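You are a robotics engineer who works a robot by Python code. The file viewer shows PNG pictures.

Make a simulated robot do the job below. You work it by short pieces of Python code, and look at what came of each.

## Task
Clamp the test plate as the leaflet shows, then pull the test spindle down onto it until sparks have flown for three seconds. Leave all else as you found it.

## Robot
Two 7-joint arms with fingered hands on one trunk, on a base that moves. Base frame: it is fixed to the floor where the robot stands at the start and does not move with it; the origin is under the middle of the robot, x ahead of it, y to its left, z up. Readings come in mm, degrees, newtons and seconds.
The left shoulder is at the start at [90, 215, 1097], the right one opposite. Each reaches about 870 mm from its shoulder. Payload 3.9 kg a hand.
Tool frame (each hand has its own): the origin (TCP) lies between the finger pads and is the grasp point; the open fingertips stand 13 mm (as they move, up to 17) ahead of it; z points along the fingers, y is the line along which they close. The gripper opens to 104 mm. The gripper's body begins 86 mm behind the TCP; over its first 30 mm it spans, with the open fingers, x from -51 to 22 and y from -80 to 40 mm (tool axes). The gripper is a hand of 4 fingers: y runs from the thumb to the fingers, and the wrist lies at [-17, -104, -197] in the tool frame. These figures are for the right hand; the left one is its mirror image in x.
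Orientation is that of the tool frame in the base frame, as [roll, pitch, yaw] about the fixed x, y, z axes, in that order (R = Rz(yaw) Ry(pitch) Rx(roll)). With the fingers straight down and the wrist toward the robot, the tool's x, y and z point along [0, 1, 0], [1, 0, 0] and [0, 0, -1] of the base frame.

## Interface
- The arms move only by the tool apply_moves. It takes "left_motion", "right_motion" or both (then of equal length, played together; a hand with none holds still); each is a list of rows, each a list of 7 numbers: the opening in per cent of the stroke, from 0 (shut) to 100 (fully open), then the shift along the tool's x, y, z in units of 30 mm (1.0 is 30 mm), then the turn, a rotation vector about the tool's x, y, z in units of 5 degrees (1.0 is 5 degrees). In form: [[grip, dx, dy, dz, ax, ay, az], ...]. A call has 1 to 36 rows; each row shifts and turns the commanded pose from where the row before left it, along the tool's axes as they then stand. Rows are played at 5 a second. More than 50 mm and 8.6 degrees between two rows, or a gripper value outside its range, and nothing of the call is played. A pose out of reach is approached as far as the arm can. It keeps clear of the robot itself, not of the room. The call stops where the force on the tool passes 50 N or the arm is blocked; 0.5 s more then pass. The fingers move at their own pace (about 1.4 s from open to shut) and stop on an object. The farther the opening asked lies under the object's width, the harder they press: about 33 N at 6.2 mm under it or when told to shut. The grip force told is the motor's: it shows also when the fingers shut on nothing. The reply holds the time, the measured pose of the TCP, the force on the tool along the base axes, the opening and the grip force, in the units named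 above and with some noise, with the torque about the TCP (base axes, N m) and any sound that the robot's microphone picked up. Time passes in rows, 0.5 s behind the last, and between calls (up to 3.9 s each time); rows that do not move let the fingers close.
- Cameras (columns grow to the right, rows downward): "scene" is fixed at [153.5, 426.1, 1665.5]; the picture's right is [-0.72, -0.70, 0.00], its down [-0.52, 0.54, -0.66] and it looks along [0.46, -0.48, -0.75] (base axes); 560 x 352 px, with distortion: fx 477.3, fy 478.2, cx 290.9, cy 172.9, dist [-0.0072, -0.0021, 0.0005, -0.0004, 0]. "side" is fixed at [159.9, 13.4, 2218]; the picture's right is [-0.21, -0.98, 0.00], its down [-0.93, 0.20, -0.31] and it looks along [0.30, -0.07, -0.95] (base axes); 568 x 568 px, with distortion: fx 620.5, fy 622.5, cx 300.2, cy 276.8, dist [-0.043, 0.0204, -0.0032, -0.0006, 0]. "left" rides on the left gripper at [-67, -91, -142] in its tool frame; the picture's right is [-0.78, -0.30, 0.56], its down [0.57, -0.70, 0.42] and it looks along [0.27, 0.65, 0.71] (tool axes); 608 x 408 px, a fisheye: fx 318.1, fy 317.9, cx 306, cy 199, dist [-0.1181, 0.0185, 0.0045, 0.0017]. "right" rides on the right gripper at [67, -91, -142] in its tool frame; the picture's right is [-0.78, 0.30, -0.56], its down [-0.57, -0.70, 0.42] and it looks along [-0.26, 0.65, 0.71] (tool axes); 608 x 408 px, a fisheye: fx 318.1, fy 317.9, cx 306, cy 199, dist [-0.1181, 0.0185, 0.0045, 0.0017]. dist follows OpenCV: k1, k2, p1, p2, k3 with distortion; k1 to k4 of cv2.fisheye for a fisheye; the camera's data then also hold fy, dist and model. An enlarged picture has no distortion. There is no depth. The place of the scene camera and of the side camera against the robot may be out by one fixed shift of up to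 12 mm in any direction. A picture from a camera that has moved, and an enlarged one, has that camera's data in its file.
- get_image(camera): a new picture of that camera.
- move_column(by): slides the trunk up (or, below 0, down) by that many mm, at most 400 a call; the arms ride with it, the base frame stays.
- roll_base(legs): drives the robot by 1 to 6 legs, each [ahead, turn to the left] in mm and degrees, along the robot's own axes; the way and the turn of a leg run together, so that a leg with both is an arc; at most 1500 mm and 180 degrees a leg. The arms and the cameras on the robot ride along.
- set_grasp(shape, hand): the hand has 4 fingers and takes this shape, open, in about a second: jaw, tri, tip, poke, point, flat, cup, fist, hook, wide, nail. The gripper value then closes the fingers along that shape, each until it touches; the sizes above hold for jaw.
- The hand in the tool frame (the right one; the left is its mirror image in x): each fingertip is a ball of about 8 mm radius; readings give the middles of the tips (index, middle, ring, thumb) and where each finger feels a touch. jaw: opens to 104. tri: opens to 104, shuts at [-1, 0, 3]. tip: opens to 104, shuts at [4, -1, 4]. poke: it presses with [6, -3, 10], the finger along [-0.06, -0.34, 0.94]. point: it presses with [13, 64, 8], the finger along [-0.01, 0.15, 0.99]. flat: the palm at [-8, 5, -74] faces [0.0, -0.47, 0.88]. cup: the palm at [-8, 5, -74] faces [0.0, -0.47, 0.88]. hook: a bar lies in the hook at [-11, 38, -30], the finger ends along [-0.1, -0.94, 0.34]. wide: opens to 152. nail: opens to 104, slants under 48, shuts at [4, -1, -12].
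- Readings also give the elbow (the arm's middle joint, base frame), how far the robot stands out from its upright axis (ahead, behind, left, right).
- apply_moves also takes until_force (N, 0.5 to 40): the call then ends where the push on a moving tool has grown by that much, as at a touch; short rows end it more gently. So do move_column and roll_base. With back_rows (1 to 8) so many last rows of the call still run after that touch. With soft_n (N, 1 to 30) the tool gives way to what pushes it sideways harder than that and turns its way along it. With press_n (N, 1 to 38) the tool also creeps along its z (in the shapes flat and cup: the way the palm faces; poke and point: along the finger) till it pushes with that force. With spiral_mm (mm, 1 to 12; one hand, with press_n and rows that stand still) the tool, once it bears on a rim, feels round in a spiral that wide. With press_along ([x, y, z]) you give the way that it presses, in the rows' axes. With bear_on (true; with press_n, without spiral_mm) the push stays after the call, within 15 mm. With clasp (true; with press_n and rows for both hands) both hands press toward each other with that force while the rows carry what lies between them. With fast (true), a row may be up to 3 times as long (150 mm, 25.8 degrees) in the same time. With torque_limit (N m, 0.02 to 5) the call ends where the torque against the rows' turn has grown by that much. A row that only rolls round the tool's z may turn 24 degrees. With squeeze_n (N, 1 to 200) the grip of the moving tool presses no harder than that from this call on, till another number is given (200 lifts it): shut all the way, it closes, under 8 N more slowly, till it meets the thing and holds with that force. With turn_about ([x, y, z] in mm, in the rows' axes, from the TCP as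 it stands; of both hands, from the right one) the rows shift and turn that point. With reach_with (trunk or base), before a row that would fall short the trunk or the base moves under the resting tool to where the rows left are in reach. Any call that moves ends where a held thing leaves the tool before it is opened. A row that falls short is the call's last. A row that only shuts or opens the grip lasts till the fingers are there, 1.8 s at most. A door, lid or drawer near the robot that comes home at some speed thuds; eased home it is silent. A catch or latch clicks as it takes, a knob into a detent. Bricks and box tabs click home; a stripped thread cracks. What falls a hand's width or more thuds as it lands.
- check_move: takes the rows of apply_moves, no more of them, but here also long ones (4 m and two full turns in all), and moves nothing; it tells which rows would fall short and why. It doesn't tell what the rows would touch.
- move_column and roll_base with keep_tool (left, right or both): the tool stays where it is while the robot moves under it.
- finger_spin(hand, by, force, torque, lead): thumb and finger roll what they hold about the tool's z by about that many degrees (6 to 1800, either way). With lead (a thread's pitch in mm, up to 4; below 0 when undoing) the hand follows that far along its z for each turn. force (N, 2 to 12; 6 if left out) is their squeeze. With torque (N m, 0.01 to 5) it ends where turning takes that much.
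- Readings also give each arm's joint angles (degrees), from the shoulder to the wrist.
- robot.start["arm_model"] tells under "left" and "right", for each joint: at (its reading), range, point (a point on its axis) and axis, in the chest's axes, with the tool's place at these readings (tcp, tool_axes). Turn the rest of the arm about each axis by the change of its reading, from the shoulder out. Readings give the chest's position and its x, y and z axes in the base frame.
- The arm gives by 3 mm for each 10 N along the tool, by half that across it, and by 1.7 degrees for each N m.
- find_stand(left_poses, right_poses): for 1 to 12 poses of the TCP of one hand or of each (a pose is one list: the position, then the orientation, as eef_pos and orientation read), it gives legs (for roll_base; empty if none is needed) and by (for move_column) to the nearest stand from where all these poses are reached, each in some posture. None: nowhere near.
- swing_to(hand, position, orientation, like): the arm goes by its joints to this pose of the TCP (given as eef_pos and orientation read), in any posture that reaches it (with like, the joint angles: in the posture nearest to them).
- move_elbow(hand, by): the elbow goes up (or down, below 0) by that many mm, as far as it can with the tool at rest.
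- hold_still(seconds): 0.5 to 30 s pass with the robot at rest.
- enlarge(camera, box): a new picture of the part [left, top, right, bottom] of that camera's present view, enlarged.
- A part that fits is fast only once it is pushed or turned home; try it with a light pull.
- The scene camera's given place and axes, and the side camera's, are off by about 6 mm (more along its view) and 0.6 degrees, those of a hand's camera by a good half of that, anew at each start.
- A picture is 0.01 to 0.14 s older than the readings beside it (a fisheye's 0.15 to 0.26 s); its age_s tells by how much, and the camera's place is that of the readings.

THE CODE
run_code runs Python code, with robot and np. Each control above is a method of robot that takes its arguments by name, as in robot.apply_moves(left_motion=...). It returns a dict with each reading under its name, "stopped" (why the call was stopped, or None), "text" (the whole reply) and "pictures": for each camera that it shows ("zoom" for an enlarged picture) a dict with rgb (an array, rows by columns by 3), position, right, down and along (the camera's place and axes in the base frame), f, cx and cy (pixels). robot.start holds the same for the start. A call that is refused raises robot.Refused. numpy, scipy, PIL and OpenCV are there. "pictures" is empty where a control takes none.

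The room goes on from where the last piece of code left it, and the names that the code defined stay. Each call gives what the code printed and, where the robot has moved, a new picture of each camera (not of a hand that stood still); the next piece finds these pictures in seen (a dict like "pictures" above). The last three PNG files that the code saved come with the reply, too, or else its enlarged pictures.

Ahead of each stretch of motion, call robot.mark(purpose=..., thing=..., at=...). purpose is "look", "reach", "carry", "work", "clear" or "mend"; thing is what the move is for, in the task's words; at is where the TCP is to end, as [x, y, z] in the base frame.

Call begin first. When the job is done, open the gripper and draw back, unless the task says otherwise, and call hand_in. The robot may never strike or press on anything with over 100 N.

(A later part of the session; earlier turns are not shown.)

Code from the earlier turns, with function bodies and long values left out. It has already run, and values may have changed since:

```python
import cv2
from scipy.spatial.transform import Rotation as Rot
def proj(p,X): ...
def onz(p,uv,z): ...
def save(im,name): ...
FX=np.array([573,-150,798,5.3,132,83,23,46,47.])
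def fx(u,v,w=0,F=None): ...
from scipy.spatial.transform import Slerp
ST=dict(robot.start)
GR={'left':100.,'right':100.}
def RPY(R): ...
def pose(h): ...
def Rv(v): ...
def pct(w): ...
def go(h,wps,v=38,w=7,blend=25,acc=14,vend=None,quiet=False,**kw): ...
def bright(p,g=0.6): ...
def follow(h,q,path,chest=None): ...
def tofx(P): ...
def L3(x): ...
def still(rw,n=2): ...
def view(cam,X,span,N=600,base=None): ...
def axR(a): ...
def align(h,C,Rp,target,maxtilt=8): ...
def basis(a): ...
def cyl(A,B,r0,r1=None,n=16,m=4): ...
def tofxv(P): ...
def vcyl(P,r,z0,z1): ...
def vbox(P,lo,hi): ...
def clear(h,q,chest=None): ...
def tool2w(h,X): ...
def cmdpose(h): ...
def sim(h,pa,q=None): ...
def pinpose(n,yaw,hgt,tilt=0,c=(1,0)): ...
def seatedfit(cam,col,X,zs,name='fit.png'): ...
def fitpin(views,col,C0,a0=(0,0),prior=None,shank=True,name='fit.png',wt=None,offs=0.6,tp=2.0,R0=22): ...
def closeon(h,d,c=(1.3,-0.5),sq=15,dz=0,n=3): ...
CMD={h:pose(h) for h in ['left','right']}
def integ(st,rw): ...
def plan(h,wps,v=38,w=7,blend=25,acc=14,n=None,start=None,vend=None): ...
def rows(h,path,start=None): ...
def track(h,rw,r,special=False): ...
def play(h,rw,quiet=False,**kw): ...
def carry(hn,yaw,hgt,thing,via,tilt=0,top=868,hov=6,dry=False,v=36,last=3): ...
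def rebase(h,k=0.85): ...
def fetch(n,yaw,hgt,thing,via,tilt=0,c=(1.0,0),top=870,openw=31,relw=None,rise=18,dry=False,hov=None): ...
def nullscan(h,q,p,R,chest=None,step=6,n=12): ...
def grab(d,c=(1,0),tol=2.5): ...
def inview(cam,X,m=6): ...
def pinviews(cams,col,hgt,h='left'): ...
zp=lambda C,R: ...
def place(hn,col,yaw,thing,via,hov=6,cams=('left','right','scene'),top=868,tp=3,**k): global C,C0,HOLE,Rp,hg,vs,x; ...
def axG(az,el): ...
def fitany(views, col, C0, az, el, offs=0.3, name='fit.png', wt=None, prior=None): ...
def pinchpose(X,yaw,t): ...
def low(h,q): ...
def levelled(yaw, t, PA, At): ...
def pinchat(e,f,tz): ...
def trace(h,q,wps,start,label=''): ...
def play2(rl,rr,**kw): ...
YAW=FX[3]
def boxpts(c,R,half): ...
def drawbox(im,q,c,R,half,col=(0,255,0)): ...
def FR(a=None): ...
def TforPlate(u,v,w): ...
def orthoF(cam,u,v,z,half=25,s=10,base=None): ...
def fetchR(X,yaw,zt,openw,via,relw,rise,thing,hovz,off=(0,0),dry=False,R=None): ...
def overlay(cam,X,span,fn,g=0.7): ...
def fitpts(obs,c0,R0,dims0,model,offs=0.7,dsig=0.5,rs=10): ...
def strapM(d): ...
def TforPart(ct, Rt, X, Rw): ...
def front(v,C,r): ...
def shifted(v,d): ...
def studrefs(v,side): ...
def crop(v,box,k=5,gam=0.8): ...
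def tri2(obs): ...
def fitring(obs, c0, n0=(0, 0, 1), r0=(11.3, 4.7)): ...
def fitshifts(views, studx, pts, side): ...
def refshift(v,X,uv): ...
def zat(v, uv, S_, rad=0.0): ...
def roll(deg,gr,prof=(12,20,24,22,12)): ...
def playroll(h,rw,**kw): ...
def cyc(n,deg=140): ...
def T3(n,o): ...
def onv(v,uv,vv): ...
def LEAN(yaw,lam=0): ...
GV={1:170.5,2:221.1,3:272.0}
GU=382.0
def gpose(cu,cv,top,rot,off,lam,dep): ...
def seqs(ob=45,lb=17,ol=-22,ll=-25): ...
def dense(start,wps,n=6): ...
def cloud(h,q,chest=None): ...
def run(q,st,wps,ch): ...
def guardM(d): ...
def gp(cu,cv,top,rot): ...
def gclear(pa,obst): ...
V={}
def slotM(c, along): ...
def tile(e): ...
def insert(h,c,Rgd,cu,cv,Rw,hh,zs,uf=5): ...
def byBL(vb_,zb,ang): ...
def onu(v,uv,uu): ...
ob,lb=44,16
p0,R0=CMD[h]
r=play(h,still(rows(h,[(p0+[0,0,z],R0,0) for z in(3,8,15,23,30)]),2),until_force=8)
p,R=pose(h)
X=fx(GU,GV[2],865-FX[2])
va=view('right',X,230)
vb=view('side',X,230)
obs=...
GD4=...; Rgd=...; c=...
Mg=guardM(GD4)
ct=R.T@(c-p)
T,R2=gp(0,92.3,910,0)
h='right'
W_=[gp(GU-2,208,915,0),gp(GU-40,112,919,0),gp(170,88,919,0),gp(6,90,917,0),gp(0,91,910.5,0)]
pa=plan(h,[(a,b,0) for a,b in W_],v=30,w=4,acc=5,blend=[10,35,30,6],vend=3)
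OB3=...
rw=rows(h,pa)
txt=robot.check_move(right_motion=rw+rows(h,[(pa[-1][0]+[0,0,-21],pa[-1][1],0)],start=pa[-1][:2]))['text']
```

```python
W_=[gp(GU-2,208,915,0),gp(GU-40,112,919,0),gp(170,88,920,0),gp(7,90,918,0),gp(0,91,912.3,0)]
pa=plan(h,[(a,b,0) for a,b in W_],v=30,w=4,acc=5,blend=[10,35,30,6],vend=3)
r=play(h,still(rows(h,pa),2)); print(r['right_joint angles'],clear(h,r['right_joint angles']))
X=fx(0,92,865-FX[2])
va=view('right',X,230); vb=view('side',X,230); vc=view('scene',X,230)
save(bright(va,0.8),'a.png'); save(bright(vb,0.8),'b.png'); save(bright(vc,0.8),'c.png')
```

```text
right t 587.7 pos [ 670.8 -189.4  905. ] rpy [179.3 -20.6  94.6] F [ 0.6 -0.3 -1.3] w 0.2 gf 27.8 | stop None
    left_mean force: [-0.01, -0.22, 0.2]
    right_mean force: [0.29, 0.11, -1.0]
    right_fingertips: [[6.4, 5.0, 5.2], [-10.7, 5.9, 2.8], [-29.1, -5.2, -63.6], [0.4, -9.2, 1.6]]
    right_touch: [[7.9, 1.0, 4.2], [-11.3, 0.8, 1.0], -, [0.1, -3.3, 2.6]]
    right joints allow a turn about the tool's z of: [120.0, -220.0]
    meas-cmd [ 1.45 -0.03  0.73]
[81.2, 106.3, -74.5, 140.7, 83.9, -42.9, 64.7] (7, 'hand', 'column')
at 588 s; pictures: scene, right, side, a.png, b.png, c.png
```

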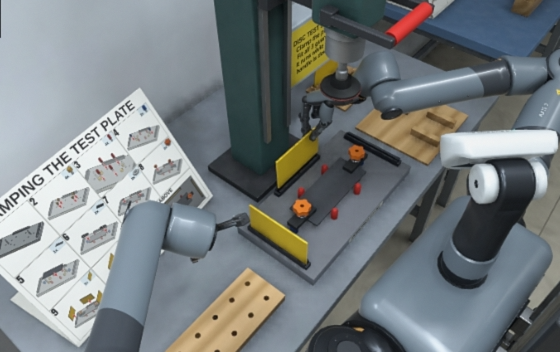

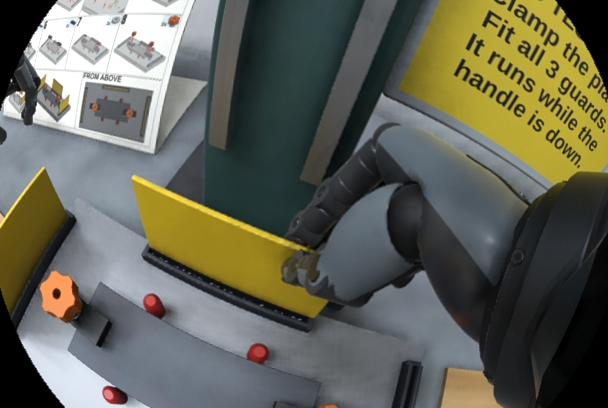

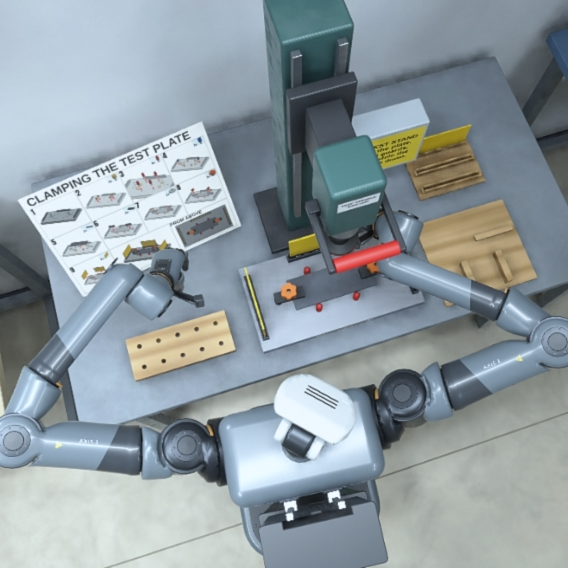

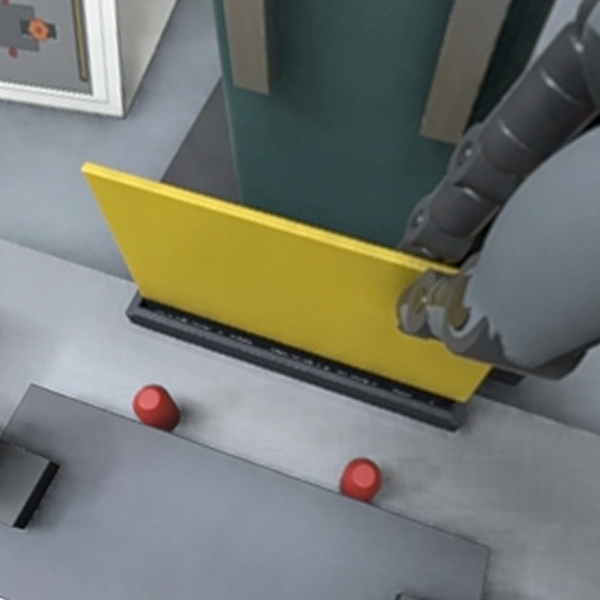

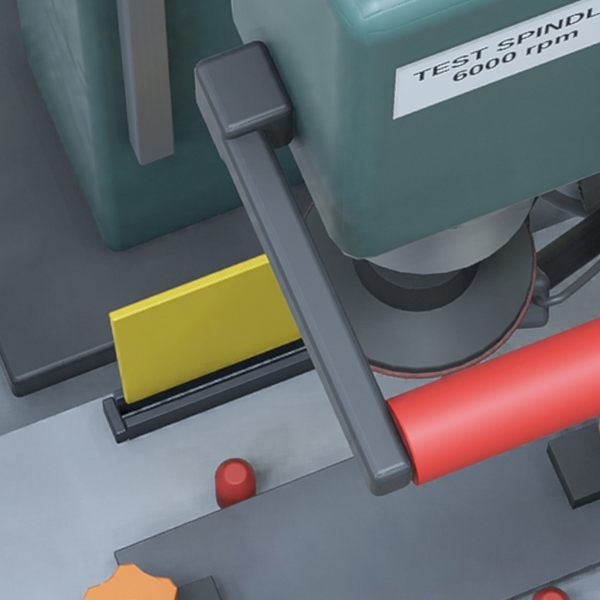

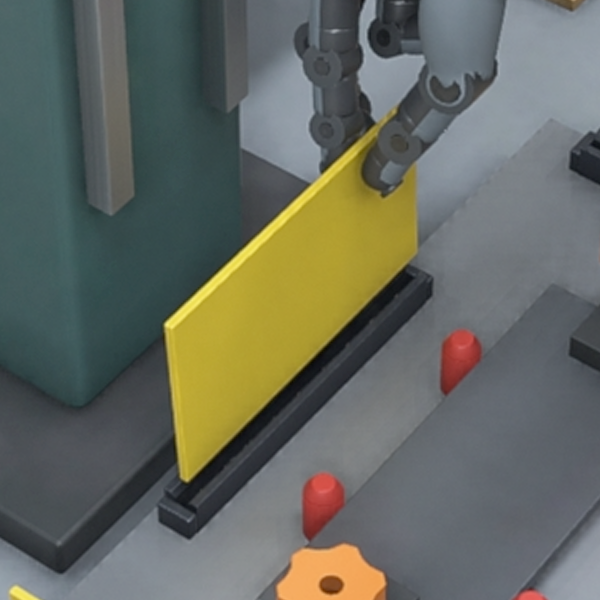

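```python
XN=fx(-75,92.3,822-FX[2]); XF=fx(75,92.3,822-FX[2]); SM=slotM((0,92.3),'u')
CAMS=('side','scene','right')
def grab():
    for cam in CAMS:
        V[cam,'N']=view(cam,XN,60,N=400); V[cam,'F']=view(cam,XF,60,N=400)
def tiles():
    out=[]
    for e in'NF':
        ims=[]
        for cam in CAMS:
            v=V[cam,e]; im=bright(v,0.6).copy()
            for k,P_ in SM.items():
                if k[0]==e: cv2.circle(im,tuple(np.round(proj(v,[P_])[0]).astype(int)),2,(255,0,0) if k[1]=='l' else (0,255,0),-1)
            ims.append(im)
        out.append(np.hstack(ims))
    return np.vstack(out)
grab(); save(tiles(),'a.png')
for key in V:
    if key[0] in CAMS: print(key,{k:proj(V[key],[P_])[0].round().astype(int).tolist() for k,P_ in SM.items() if k[0]==key[1]})
```

```text
('side', 'N') {'Nlwall': [177, 161], 'Nlend': [152, 201], 'Nlendtop': [152, 174], 'Nrwall': [203, 255], 'Nrend': [178, 295], 'Nrendtop': [177, 268]}
('side', 'F') {'Flwall': [183, 159], 'Flend': [206, 185], 'Flendtop': [207, 155], 'Frwall': [234, 244], 'Frend': [257, 268], 'Frendtop': [257, 239]}
('scene', 'N') {'Nlwall': [154, 190], 'Nlend': [137, 269], 'Nlendtop': [137, 219], 'Nrwall': [233, 242], 'Nrend': [216, 321], 'Nrendtop': [216, 270]}
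('scene', 'F') {'Flwall': [162, 185], 'Flend': [177, 238], 'Flendtop': [177, 183], 'Frwall': [249, 226], 'Frend': [263, 279], 'Frendtop': [263, 224]}
('right', 'N') {'Nlwall': [232, 173], 'Nlend': [214, 206], 'Nlendtop': [214, 167], 'Nrwall': [154, 231], 'Nrend': [140, 262], 'Nrendtop': [138, 224]}
('right', 'F') {'Flwall': [189, 160], 'Flend': [212, 189], 'Flendtop': [213, 158], 'Frwall': [230, 247], 'Frend': [252, 272], 'Frendtop': [254, 244]}
at 588 s; pictures: a.png
```

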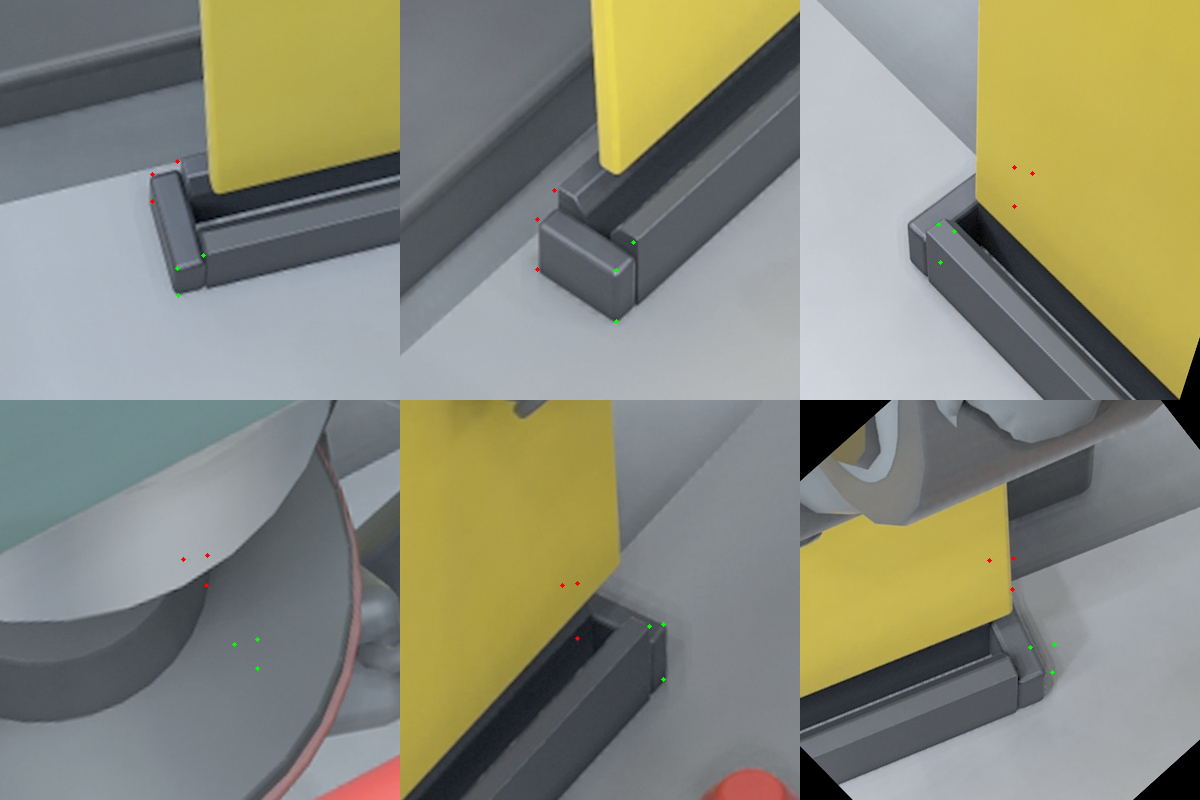

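```python
obs=[(shifted(V['side','N'],(-1,-2)),{'BLf':(214,196)}),
(shifted(V['scene','N'],(2,-2)),{'BLf':(217,178),'BLb':(199,167)}),
(shifted(V['right','N'],(-30,0)),{'BLf':(176,202)}),
(shifted(V['scene','F'],(3,0)),{'BRf':(222,165)}),
(shifted(V['right','F'],(-10,29)),{'BRf':(214,217)}),
(shifted(vc,(1,-0.5)),{'TLf':(172,328),'TLb':(164,324)}),
(shifted(vb,(-0.4,-0.8)),{'TLf':(112,322),'TLb':(109,313)})]
p,R=pose(h)
c,Rgd,GD5=fitpts(obs,p+R@ct,FR(),np.array([74.85,85.6,1.95]),guardM,offs=0.3,dsig=np.array([0.2,0.6,0.1]),rs=4)
Mg=guardM(GD5)
for k in('TLm','TRm','BLm','BRm'): print(k,tofx(c+Rgd@np.array(Mg[k])))
print(R.T@(c-p),ct)
```

```text
cost 5.3 rot [-1.25  1.59 -0.26] dims [75.07 85.75  1.88] offs [-0.    0.   -0.1  -0.01  0.26  0.01 -0.06 -0.08  0.33 -0.04 -0.26 -0.16  0.27  0.21]
TLm [-74.51  95.31 911.34]
TRm [ 75.6   94.69 914.22]
BLm [-72.87  92.76 825.64]
BRm [ 77.23  92.14 828.52]
[46.54 -2.69  9.15] [47.05 -4.62  8.46]
at 588 s; pictures: none, as the robot has not moved
```

```python
pa=insert(h,c,Rgd,0,92.3,FR(),GD5[1],(825.5,823.5,821,818.8))
pa=[((CMD[h][0]+pa[0][0])/2,Slerp([0,1],Rot.from_matrix([CMD[h][1],pa[0][1]]))(0.5).as_matrix(),0)]+pa
r=play(h,still(rows(h,pa),2),until_force=3)
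grab(); save(tiles(),'a.png')
for key in V:
    if key[0]=='right': print(key,{k:proj(V[key],[P_])[0].round().astype(int).tolist() for k,P_ in SM.items() if k[0]==key[1] and k[1]=='r'})
X=fx(0,92,865-FX[2]); vb=view('side',X,230); vc=view('scene',X,230); save(np.hstack([bright(vb,0.8),bright(vc,0.8)]),'b.png')
```

```text
right t 589.3 pos [ 668.7 -187.7  897.3] rpy [177.7 -21.6  95.1] F [-0.2  0.5 -1.8] w 0.2 gf 28.0 | stop None
    left_mean force: [-0.25, -0.2, 0.17]
    right_mean force: [-0.05, -0.24, -1.5]
    right_fingertips: [[6.4, 5.0, 5.2], [-10.7, 5.9, 2.8], [-29.1, -5.2, -63.6], [0.4, -9.2, 1.6]]
    right_touch: [[6.9, 1.9, 4.0], [-11.7, 1.2, 2.8], -, [0.0, -3.3, 2.9]]
    right joints allow a turn about the tool's z of: [120.0, -20.0]
    meas-cmd [0.55 0.83 1.15]
('right', 'N') {'Nrwall': [155, 232], 'Nrend': [140, 267], 'Nrendtop': [138, 226]}
('right', 'F') {'Frwall': [228, 248], 'Frend': [250, 278], 'Frendtop': [252, 247]}
at 589 s; pictures: scene, right, side, a.png, b.png
```

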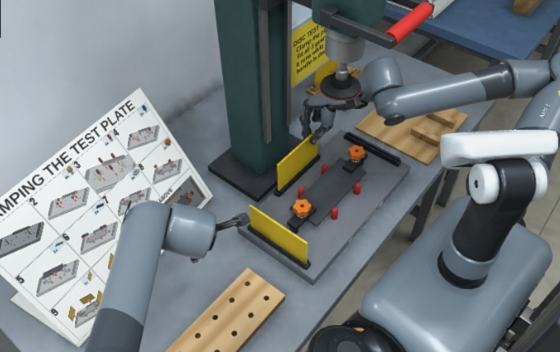

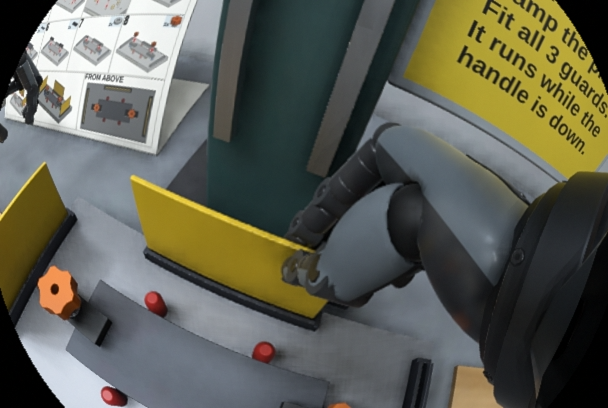

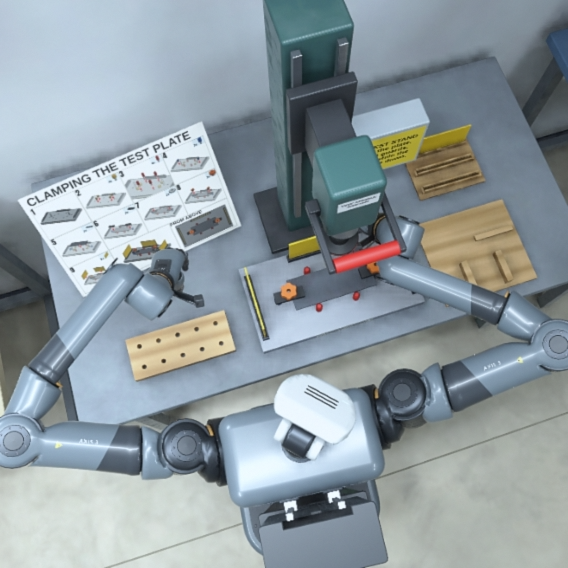

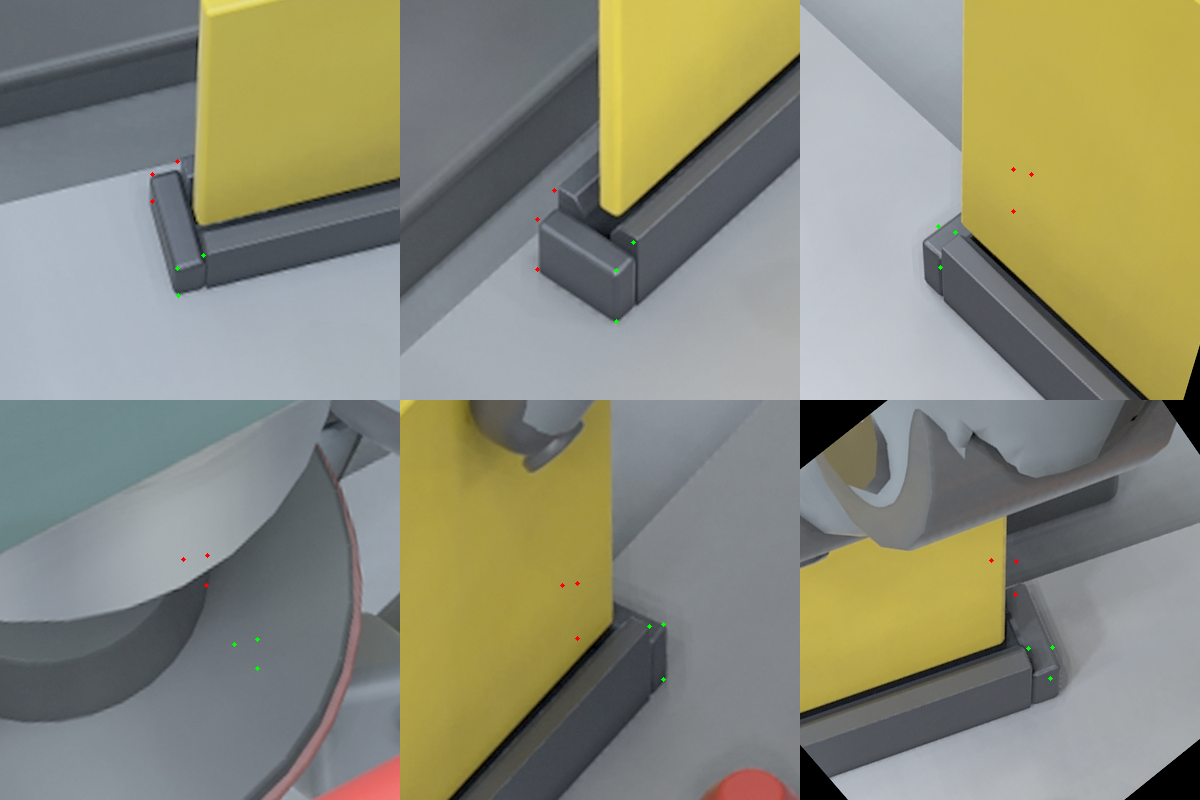

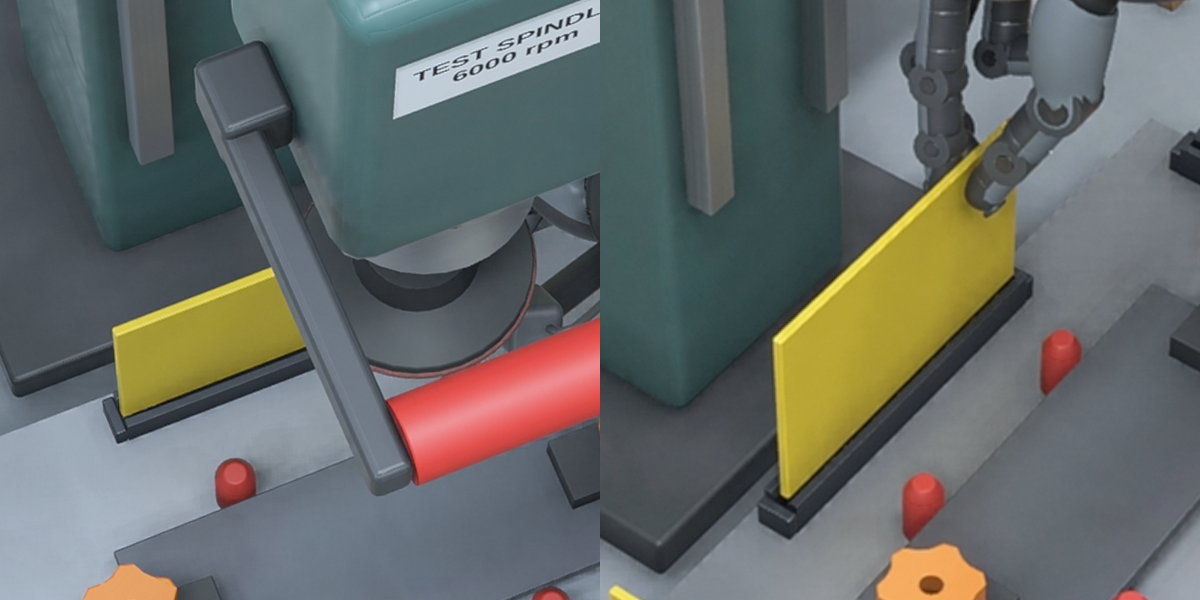

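```python
obs=[(shifted(V['side','N'],(-1,-2)),{'BLf':(199,227)}),
(shifted(V['scene','N'],(2,-2)),{'BLf':(218,218),'BLb':(200,208)}),
(shifted(V['right','N'],(-15,15)),{'BLf':(161,225)}),
(shifted(V['scene','F'],(3,0)),{'BRf':(213,223)}),
(shifted(V['right','F'],(6,18)),{'BRf':(205,244)}),
(shifted(vc,(1,-0.5)),{'TLf':(182,343),'TLb':(174,339)}),
(shifted(vb,(-0.4,-0.8)),{'TLf':(116,336),'TLb':(112,327)})]
p,R=pose(h)
c,Rgd,GD5=fitpts(obs,fx(0,92.3,904.5-FX[2]),FR(),np.array([74.95,85.7,1.9]),guardM,offs=0.3,dsig=np.array([0.2,0.4,0.1]),rs=4)
Mg=guardM(GD5)
for k in('TLm','TRm','BLm','BRm'): print(k,tofx(c+Rgd@np.array(Mg[k])))
```

```text
cost 2.3 rot [0.76 0.72 0.62] dims [74.98 85.62  1.85] offs [ 0.    0.   -0.02  0.04  0.12 -0.24 -0.02 -0.11  0.01  0.09 -0.05  0.07  0.15 -0.04]
TLm [-74.88  90.92 907.01]
TRm [ 75.06  92.53 904.85]
BLm [-76.1   89.94 821.41]
BRm [ 73.83  91.55 819.25]
at 589 s; pictures: none, as the robot has not moved
```

```python
pa=insert(h,c,Rgd,-0.1,92.1,FR(),GD5[1],(819.8,818.3,816.5,814.3,811.5,808.8,806.6,805,803.9,802.9,802))
robot.mark(purpose='carry',thing='guard',at=L3(pa[-3][0]))
r=play(h,rows(h,pa),until_force=3.5)
grab(); save(tiles(),'a.png')
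vb=view('side',X,230); vc=view('scene',X,230); save(np.hstack([bright(vb,0.8),bright(vc,0.8)]),'b.png')
```

```text
right t 591.8 pos [ 668.1 -187.7  881.4] rpy [176.4 -20.9  95.2] F [-0.5  0.3  3. ] w 0.2 gf 28.7 | stop None
    right_fingertips: [[6.4, 5.0, 5.2], [-10.7, 5.9, 2.8], [-29.1, -5.2, -63.6], [0.7, -8.3, 2.1]]
    right_touch: [[7.0, 0.9, 3.8], [-11.1, 1.2, 3.2], -, [0.0, -2.8, 2.3]]
    right joints allow a turn about the tool's z of: [110.0, -20.0]
    meas-cmd [-0.35  0.3   2.19]
at 592 s; pictures: scene, right, side, a.png, b.png
```

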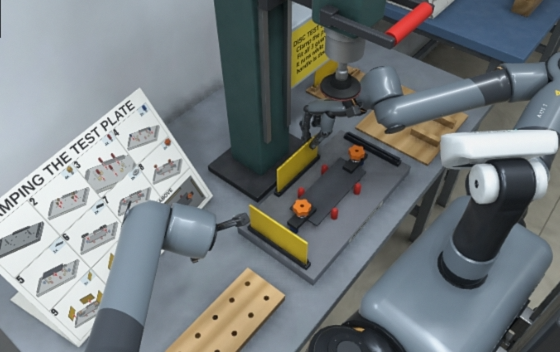

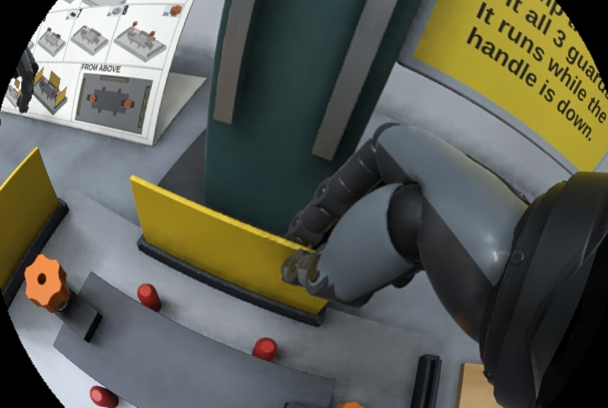

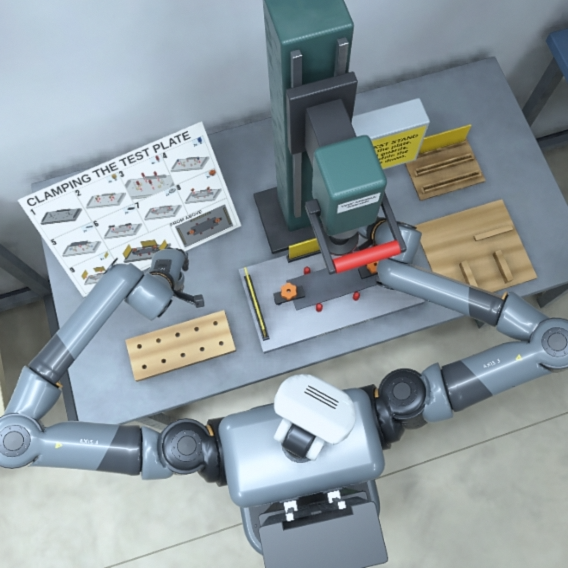

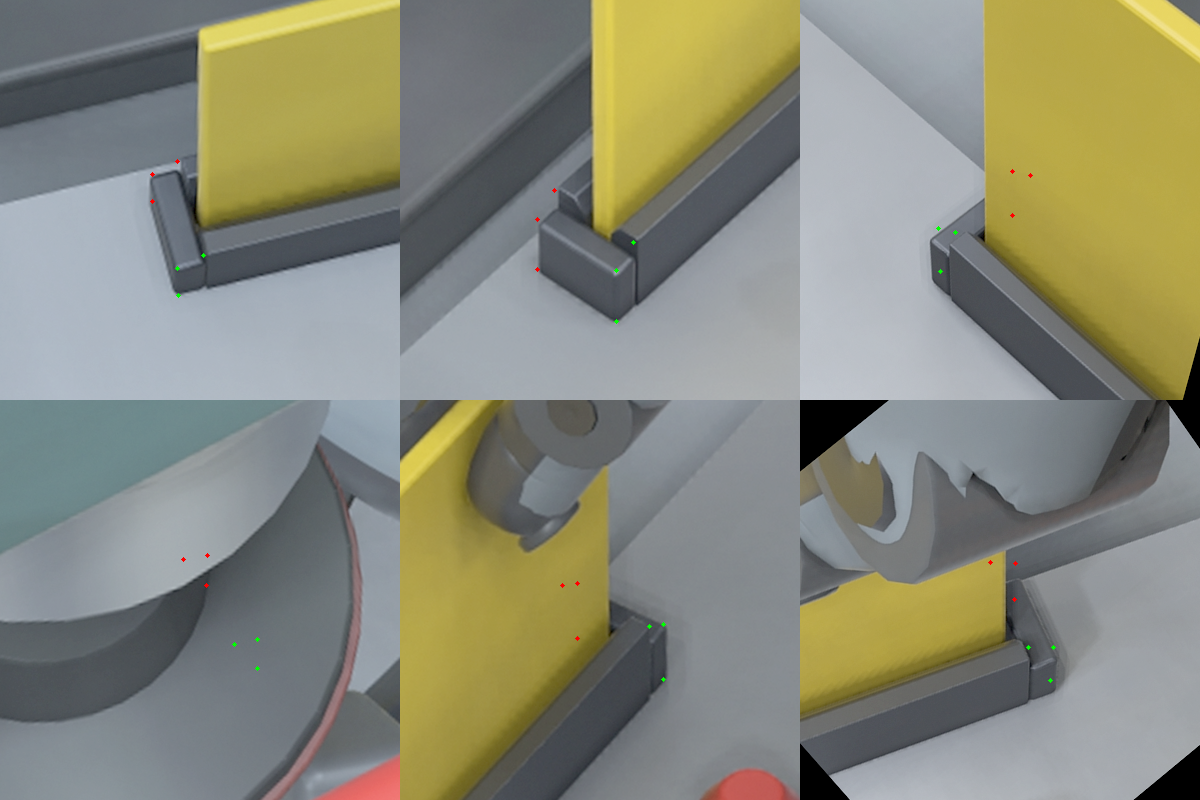

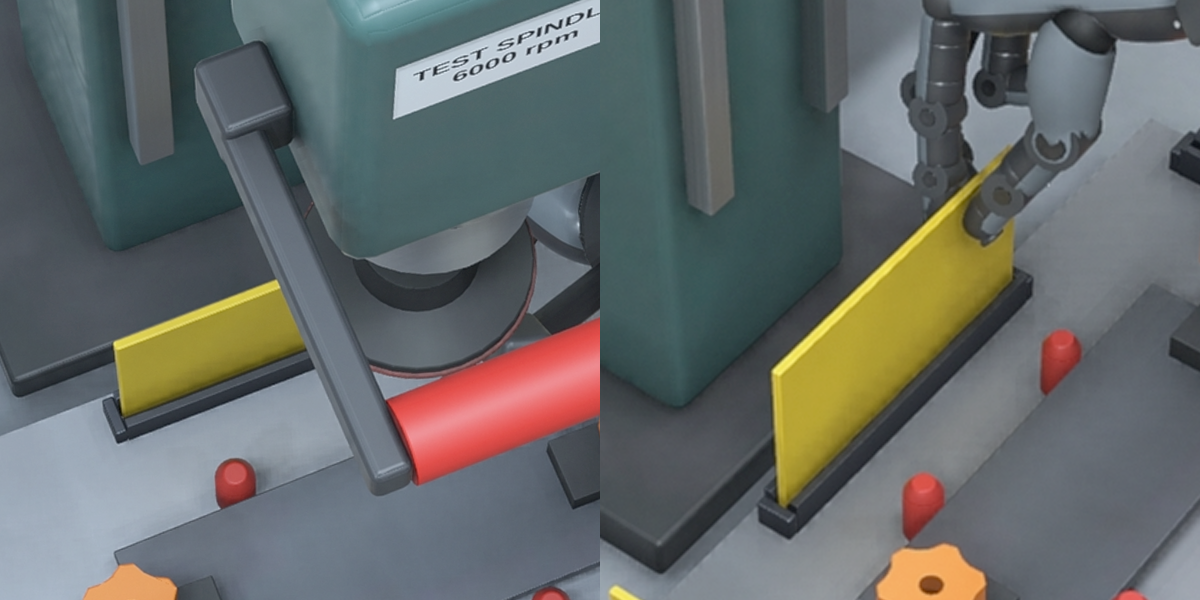

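```python
h='right'
print(onv(shifted(vc,(1,-0.5)),(175.5,372),92.3), tri2([(shifted(vc,(1,-0.5)),(176,372)),(shifted(vb,(-0.4,-0.8)),(115,346))])[0][2])
rebase(h,0.7); p0,R0=CMD[h]; g=pct(19); GR[h]=g
Th,Rg=gpose(GU,GV[3],905,0,0,0,8); Th=Th+Rg@np.array([0,2.5,0])
W_=[(p0+FR()@np.array([34,-1,24.]),R0,g),(gpose(190,88,912,0,ob,lb,6)[0],LEAN(YAW,15),pct(22)),(gpose(GU-8,130,916,0,0,0,8)[0],LEAN(YAW,4),pct(22)),(Th+[-4,0,9],Rg,pct(22)),(Th,Rg,pct(22))]
pa=plan(h,W_,v=36,w=7,acc=8,blend=[15,30,35,8],vend=4); print(len(pa),sim(h,pa))
for (q,e),w_ in list(zip(follow(h,ST['right_joint angles'],pa),pa)): print(tofx(w_[0]),clear(h,q),q.round(),round(e,1))
rw=[[g,0,0,0,0,0,0]]+rows(h,pa); txt=robot.check_move(right_motion=rw)['text']; print(txt[:100]); GR[h]=0
```

```text
[-75.54  92.3  890.04] 889.2410840673834
18 ('clear', (13, 'hand', 'column'), 'ikerr', np.float64(0.0), 'q', array([ 83.,  74., -78.,  56., 105., -57.,  -7.]))
[ 52.24  94.39 885.48] (13, 'hand', 'column') [ 77. 108. -76. 143.  75. -37.  68.] 0.0
[ 64.88  94.02 894.41] (22, 'hand', 'column') [ 78. 110. -76. 142.  80. -37.  64.] 0.0
[ 84.66  93.39 903.8 ] (33, 'hand', 'sign') [ 79. 113. -75. 140.  87. -38.  57.] 0.0
[114.36  92.33 905.03] (33, 'hand', 'sign') [ 80. 115. -76. 137.  94. -39.  49.] 0.0
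[148.63  91.09 905.31] (33, 'hand', 'sign') [ 80. 116. -76. 134. 100. -40.  39.] 0.0
[182.92  89.85 905.58] (34, 'hand', 'sign') [ 80. 117. -77. 129. 106. -42.  31.] 0.0
[217.16  89.08 905.87] (34, 'hand', 'sign') [ 81. 118. -77. 124. 110. -45.  23.] 0.0
[250.74  93.46 906.25] (31, 'hand', 'sign') [ 81. 117. -78. 119. 112. -47.  17.] 0.0
[283.67 102.9  906.71] (39, 'hand', 'sign') [ 80. 115. -78. 113. 112. -48.  13.] 0.0
[316.54 112.76 907.18] (59, 'hand', 'sign') [ 80. 112. -79. 107. 112. -50.   8.] 0.0
[348.85 123.07 907.63] (84, 'hand', 'sign') [ 80. 109. -79. 101. 111. -51.   4.] 0.0
[369.99 142.16 907.74] (101, 'hand', 'sign') [ 80. 105. -79.  94. 110. -52.   1.] 0.0
[376.33 172.9  907.39] (88, 'cam', 'sign') [ 81.  99. -79.  87. 108. -53.   0.] 0.0
[378.18 207.03 906.9 ] (62, 'cam', 'sign') [ 82.  91. -78.  78. 106. -55.  -1.] 0.0
[379.77 236.25 906.49] (49, 'cam', 'sign') [ 83.  84. -78.  70. 105. -56.  -3.] 0.0
[380.96 258.21 906.18] (44, 'cam', 'sign') [ 83.  79. -78.  62. 105. -57.  -5.] 0.0
[381.71 270.9  902.93] (44, 'cam', 'sign') [ 84.  75. -78.  57. 105. -57.  -6.] 0.0
[382.  274.5 897. ] (44, 'cam', 'sign') [ 83.  74. -78.  56. 105. -57.  -7.] 0.0
every row is in reach
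right fingertips at the last pose, as now bent (base frame): [[882.0, -500.0,
at 592 s; pictures: scene, side
```

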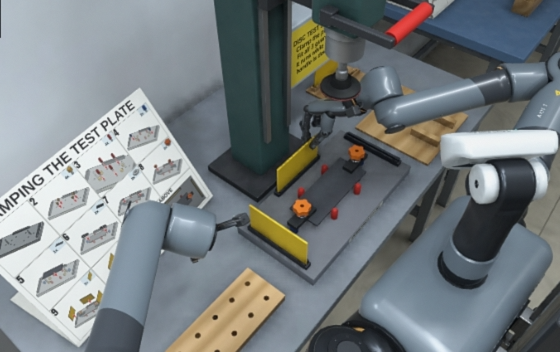

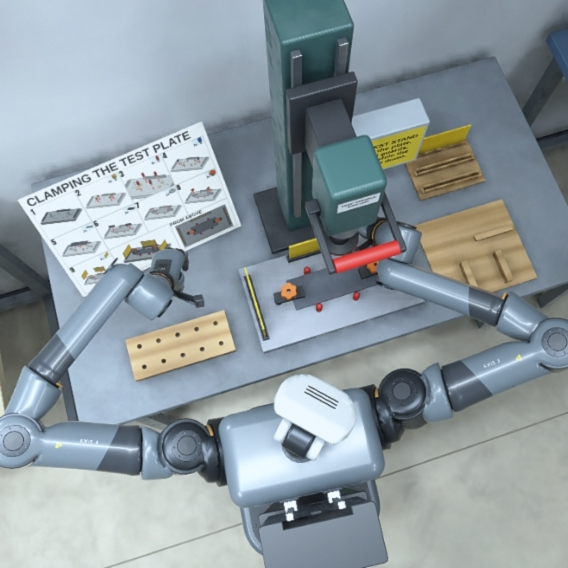

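```python
robot.mark(purpose='reach',thing='guard',at=L3(Th+[0,0,-33]))
r=play(h,still(rw,2),squeeze_n=200)
X=fx(GU,GV[3],870-FX[2])
va=view('right',X,200); vb=view('side',X,200); vc=view('scene',fx(0,92,850-FX[2]),230)
save(bright(va,0.8),'a.png'); save(bright(vb,0.8),'b.png'); save(bright(vc,0.8),'c.png')
```

```text
right t 597.1 pos [ 877.6 -507.8  896.6] rpy [-179.9    0.3   95.3] F [-0.6  0.3  0.5] w 22.1 gf 0.2 | stop None
    left_mean force: [0.12, 0.57, -0.4]
    right_mean force: [-0.15, -0.02, -0.22]
    right_fingertips: [[8.1, 18.1, 3.9], [-11.1, 19.0, 2.5], [-30.0, -7.1, -54.3], [0.0, -20.7, 2.7]]
    right joints allow a turn about the tool's z of: [90.0, -10.0]
    meas-cmd [-0.48 -1.05 -0.28]
at 597 s; pictures: scene, right, side, a.png, b.png, c.png
```

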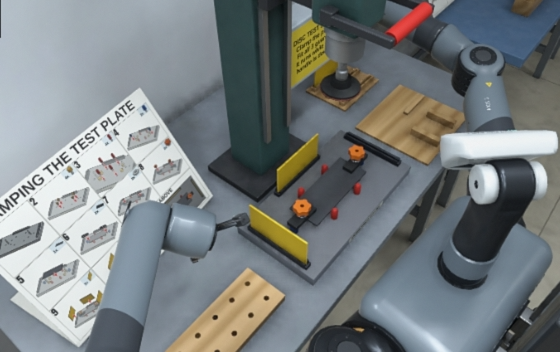

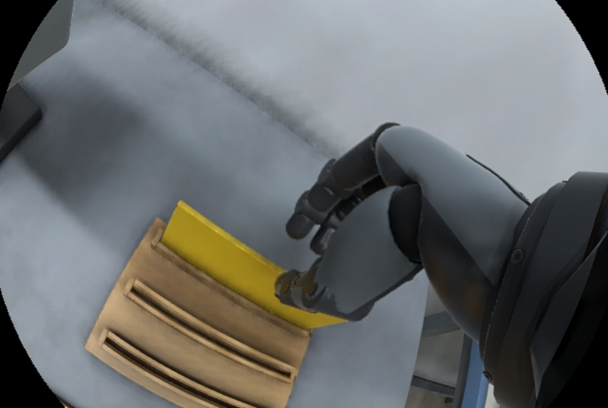

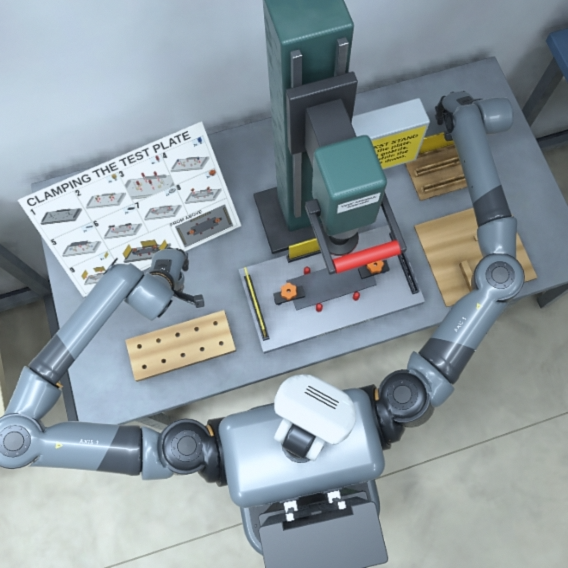

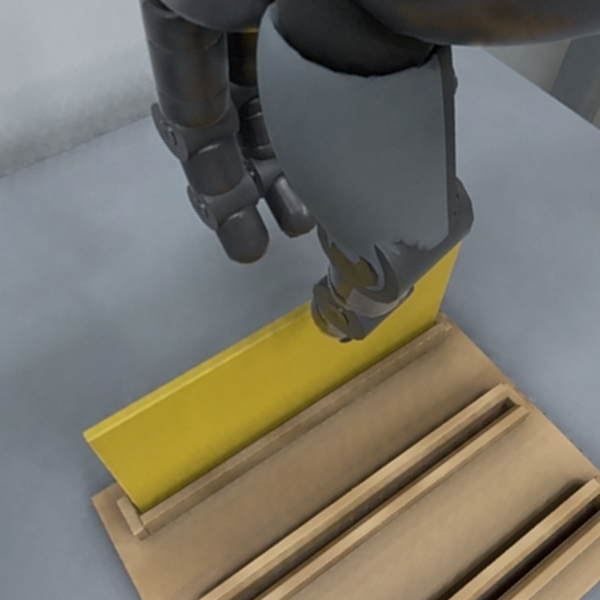

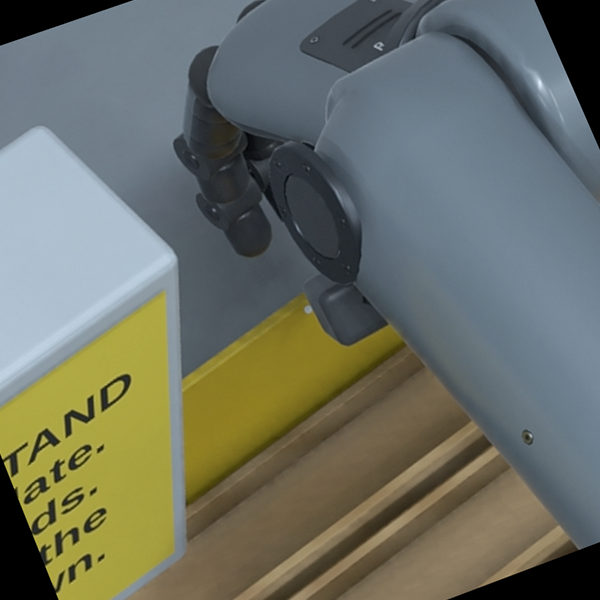

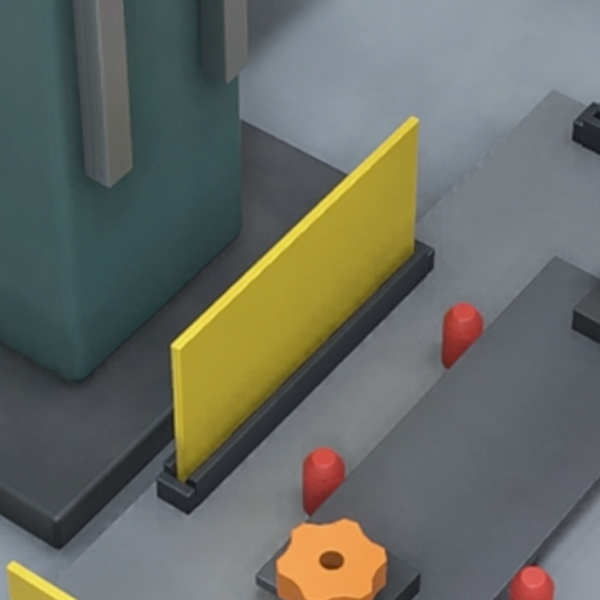

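```python
p,R=pose(h); ys=[]
for z in(872,):
    A=onz(va,(85,437),z); B=onz(va,(305,307),z); ys=[(R.T@(Q-p)+[-1,2.5,-1])[1] for Q in(A,B)]; print(z,tofx(A),tofx(B),ys)
print(onv(shifted(vc,(1,-0.5)),(176,345),92.3),onv(shifted(vc,(1,-0.5)),(416,118),92.3))
dy=float(np.clip(ys[1]+0.8,-4,4)); print(dy)
rebase(h); p0,R0=CMD[h]; g=GR[h]; R2=LEAN(YAW,0)
T=p0+R0@np.array([0,dy,0])+[0,0,-(p[2]-862.5)]
r=go(h,[(T+[0,0,22],R2,g),(T,R2,g)],v=12,acc=5,blend=6,until_force=4)
if r['stopped'] is None: r=play(h,[[0,0,0,0,0,0,0]]*2,squeeze_n=28)
va=view('right',X,200); save(bright(va,0.8),'a.png')
```

```text
872 [303.56 267.33 872.  ] [380.97 267.68 872.  ] [np.float64(-3.767202725930452), np.float64(-3.4558202750784766)]
[-74.58  92.3  889.55] [ 74.8   92.3  888.83]
-2.6558202750784767
right t 598.9 pos [ 875.  -506.4  861.8] rpy [179.7  -0.1  95.2] F [-0.2 -0.3  0.8] w 22.1 gf 0.0 | stop None
    right_fingertips: [[8.1, 18.1, 3.9], [-11.1, 19.0, 2.5], [-30.0, -7.1, -54.3], [0.0, -20.7, 2.7]]
    right joints allow a turn about the tool's z of: [100.0, -20.0]
    meas-cmd [-0.02  1.04 -0.52]
right t 600.6 pos [ 875.2 -506.1  862.2] rpy [179.6  -0.1  95.2] F [0.8 0.5 1.3] w 0.3 gf 27.8 | stop None
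    left_mean force: [-0.2, 0.04, -0.06]
    right_mean force: [0.28, 0.17, 0.24]
    right_fingertips: [[6.5, 6.2, 4.6], [-11.5, 5.3, 2.9], [-30.0, -7.5, -57.8], [-1.6, -8.3, 2.8]]
    right_touch: [[6.9, 0.8, 5.4], [-11.2, 0.6, 2.7], -, [-1.0, -3.1, 2.0]]
    right joints allow a turn about the tool's z of: [100.0, -20.0]
    meas-cmd [ 0.13  0.94 -0.09]
at 601 s; pictures: scene, right, side, a.png
```

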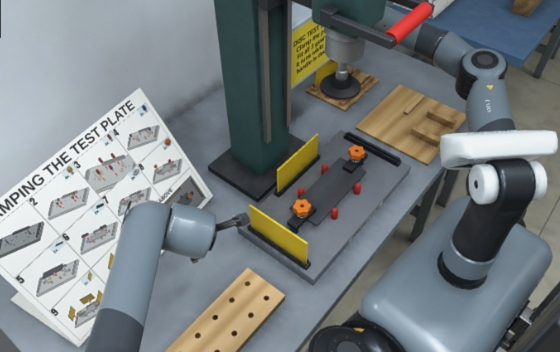

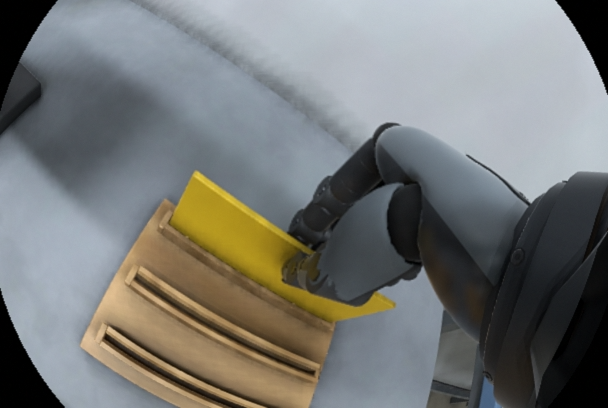

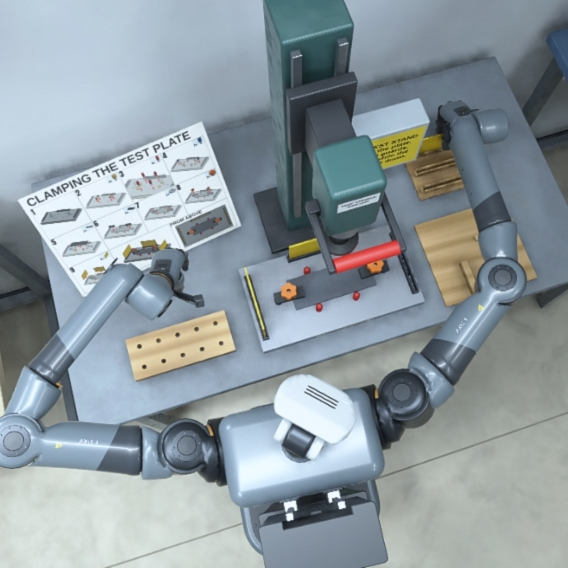

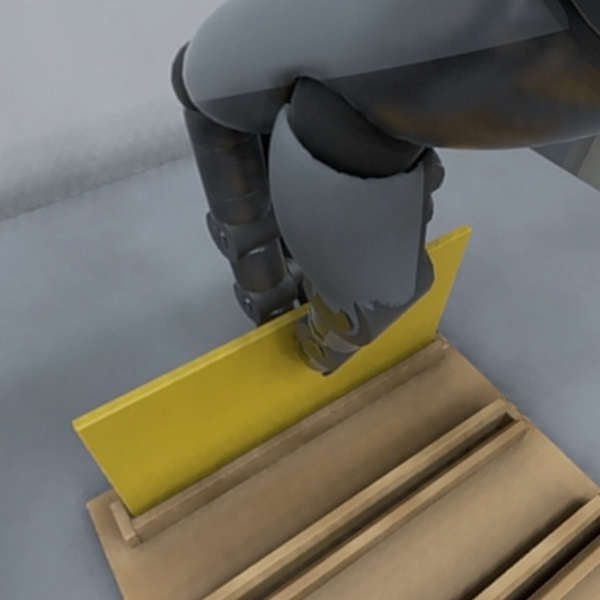

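```python
h='right'
p,R=pose(h); A=onz(va,(74,424),872); B=onz(va,(469,227),872); print(tofx(A),tofx(B),np.linalg.norm(A-B))
ct=R.T@((A+B)/2-p); Rt=R.T@FR(); print(ct)
rebase(h); p0,R0=CMD[h]
lift=[(p0+[0,0,z],R0,0) for z in(3,9,17)]
W_=[(p0+[0,0,43],R0),gp(GU-8,125,920,10),gp(275,18,921,68),gp(190,0,919,90),gp(185.7,0,913,90)]
pa=lift+plan(h,[(a,b,0) for a,b in W_],v=32,w=7,acc=7,blend=[12,35,30,6],vend=3,start=(lift[-1][0],R0)); print(len(pa),sim(h,pa))
GD=GD5; edge=np.array([[x,0,-GD[1]] for x in np.linspace(-75,75,16)])
OB3.pop('g3',None); print(gclear(pa[4:],OB3))
rw=rows(h,pa); txt=robot.check_move(right_motion=rw)['text']; print(txt[:100])
assert 'every row' in txt and sim(h,pa)[1][0]>25
robot.mark(purpose='carry',thing='guard',at=L3(gp(185.7,0,890,90)[0]))
r=play(h,still(rw,2))
X=fx(185.7,0,865-FX[2])
va=view('right',X,230); vb=view('side',X,230); vc=view('scene',X,230)
save(bright(va,0.8),'a.png'); save(bright(vb,0.8),'b.png'); save(bright(vc,0.8),'c.png')
```

```text
[304.56 267.17 872.  ] [453.18 265.92 872.  ] 148.62566232482553
[ 2.66 -4.84 -9.83]
24 ('clear', (44, 'cam', 'sign'), 'ikerr', np.float64(0.0), 'q', array([ 82., 110., -72., 113., 146., -82., -74.]))
(7.4, 'slotR')
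every row is in reach
right fingertips at the last pose, as now bent (base frame): [[582.0, -327.0, 
right t 606.0 pos [ 591.2 -331.9  905.5] rpy [ 179.8   -0.6 -174.7] F [ 0.1 -0.2 -1.8] w 0.3 gf 27.3 | stop None
    left_mean force: [-0.01, -0.17, 0.16]
    right_mean force: [0.29, 0.23, -1.47]
    right_fingertips: [[7.5, 4.2, 5.3], [-11.5, 5.3, 2.9], [-29.7, -4.6, -64.3], [0.4, -8.2, 2.9]]
    right_touch: [[6.4, 0.5, 3.8], [-11.0, 1.3, 2.9], -, [0.2, -2.2, 3.4]]
    right joints allow a turn about the tool's z of: [70.0, -120.0]
    meas-cmd [ 1.48 -0.67  1.61]
at 606 s; pictures: scene, right, side, a.png, b.png, c.png
```

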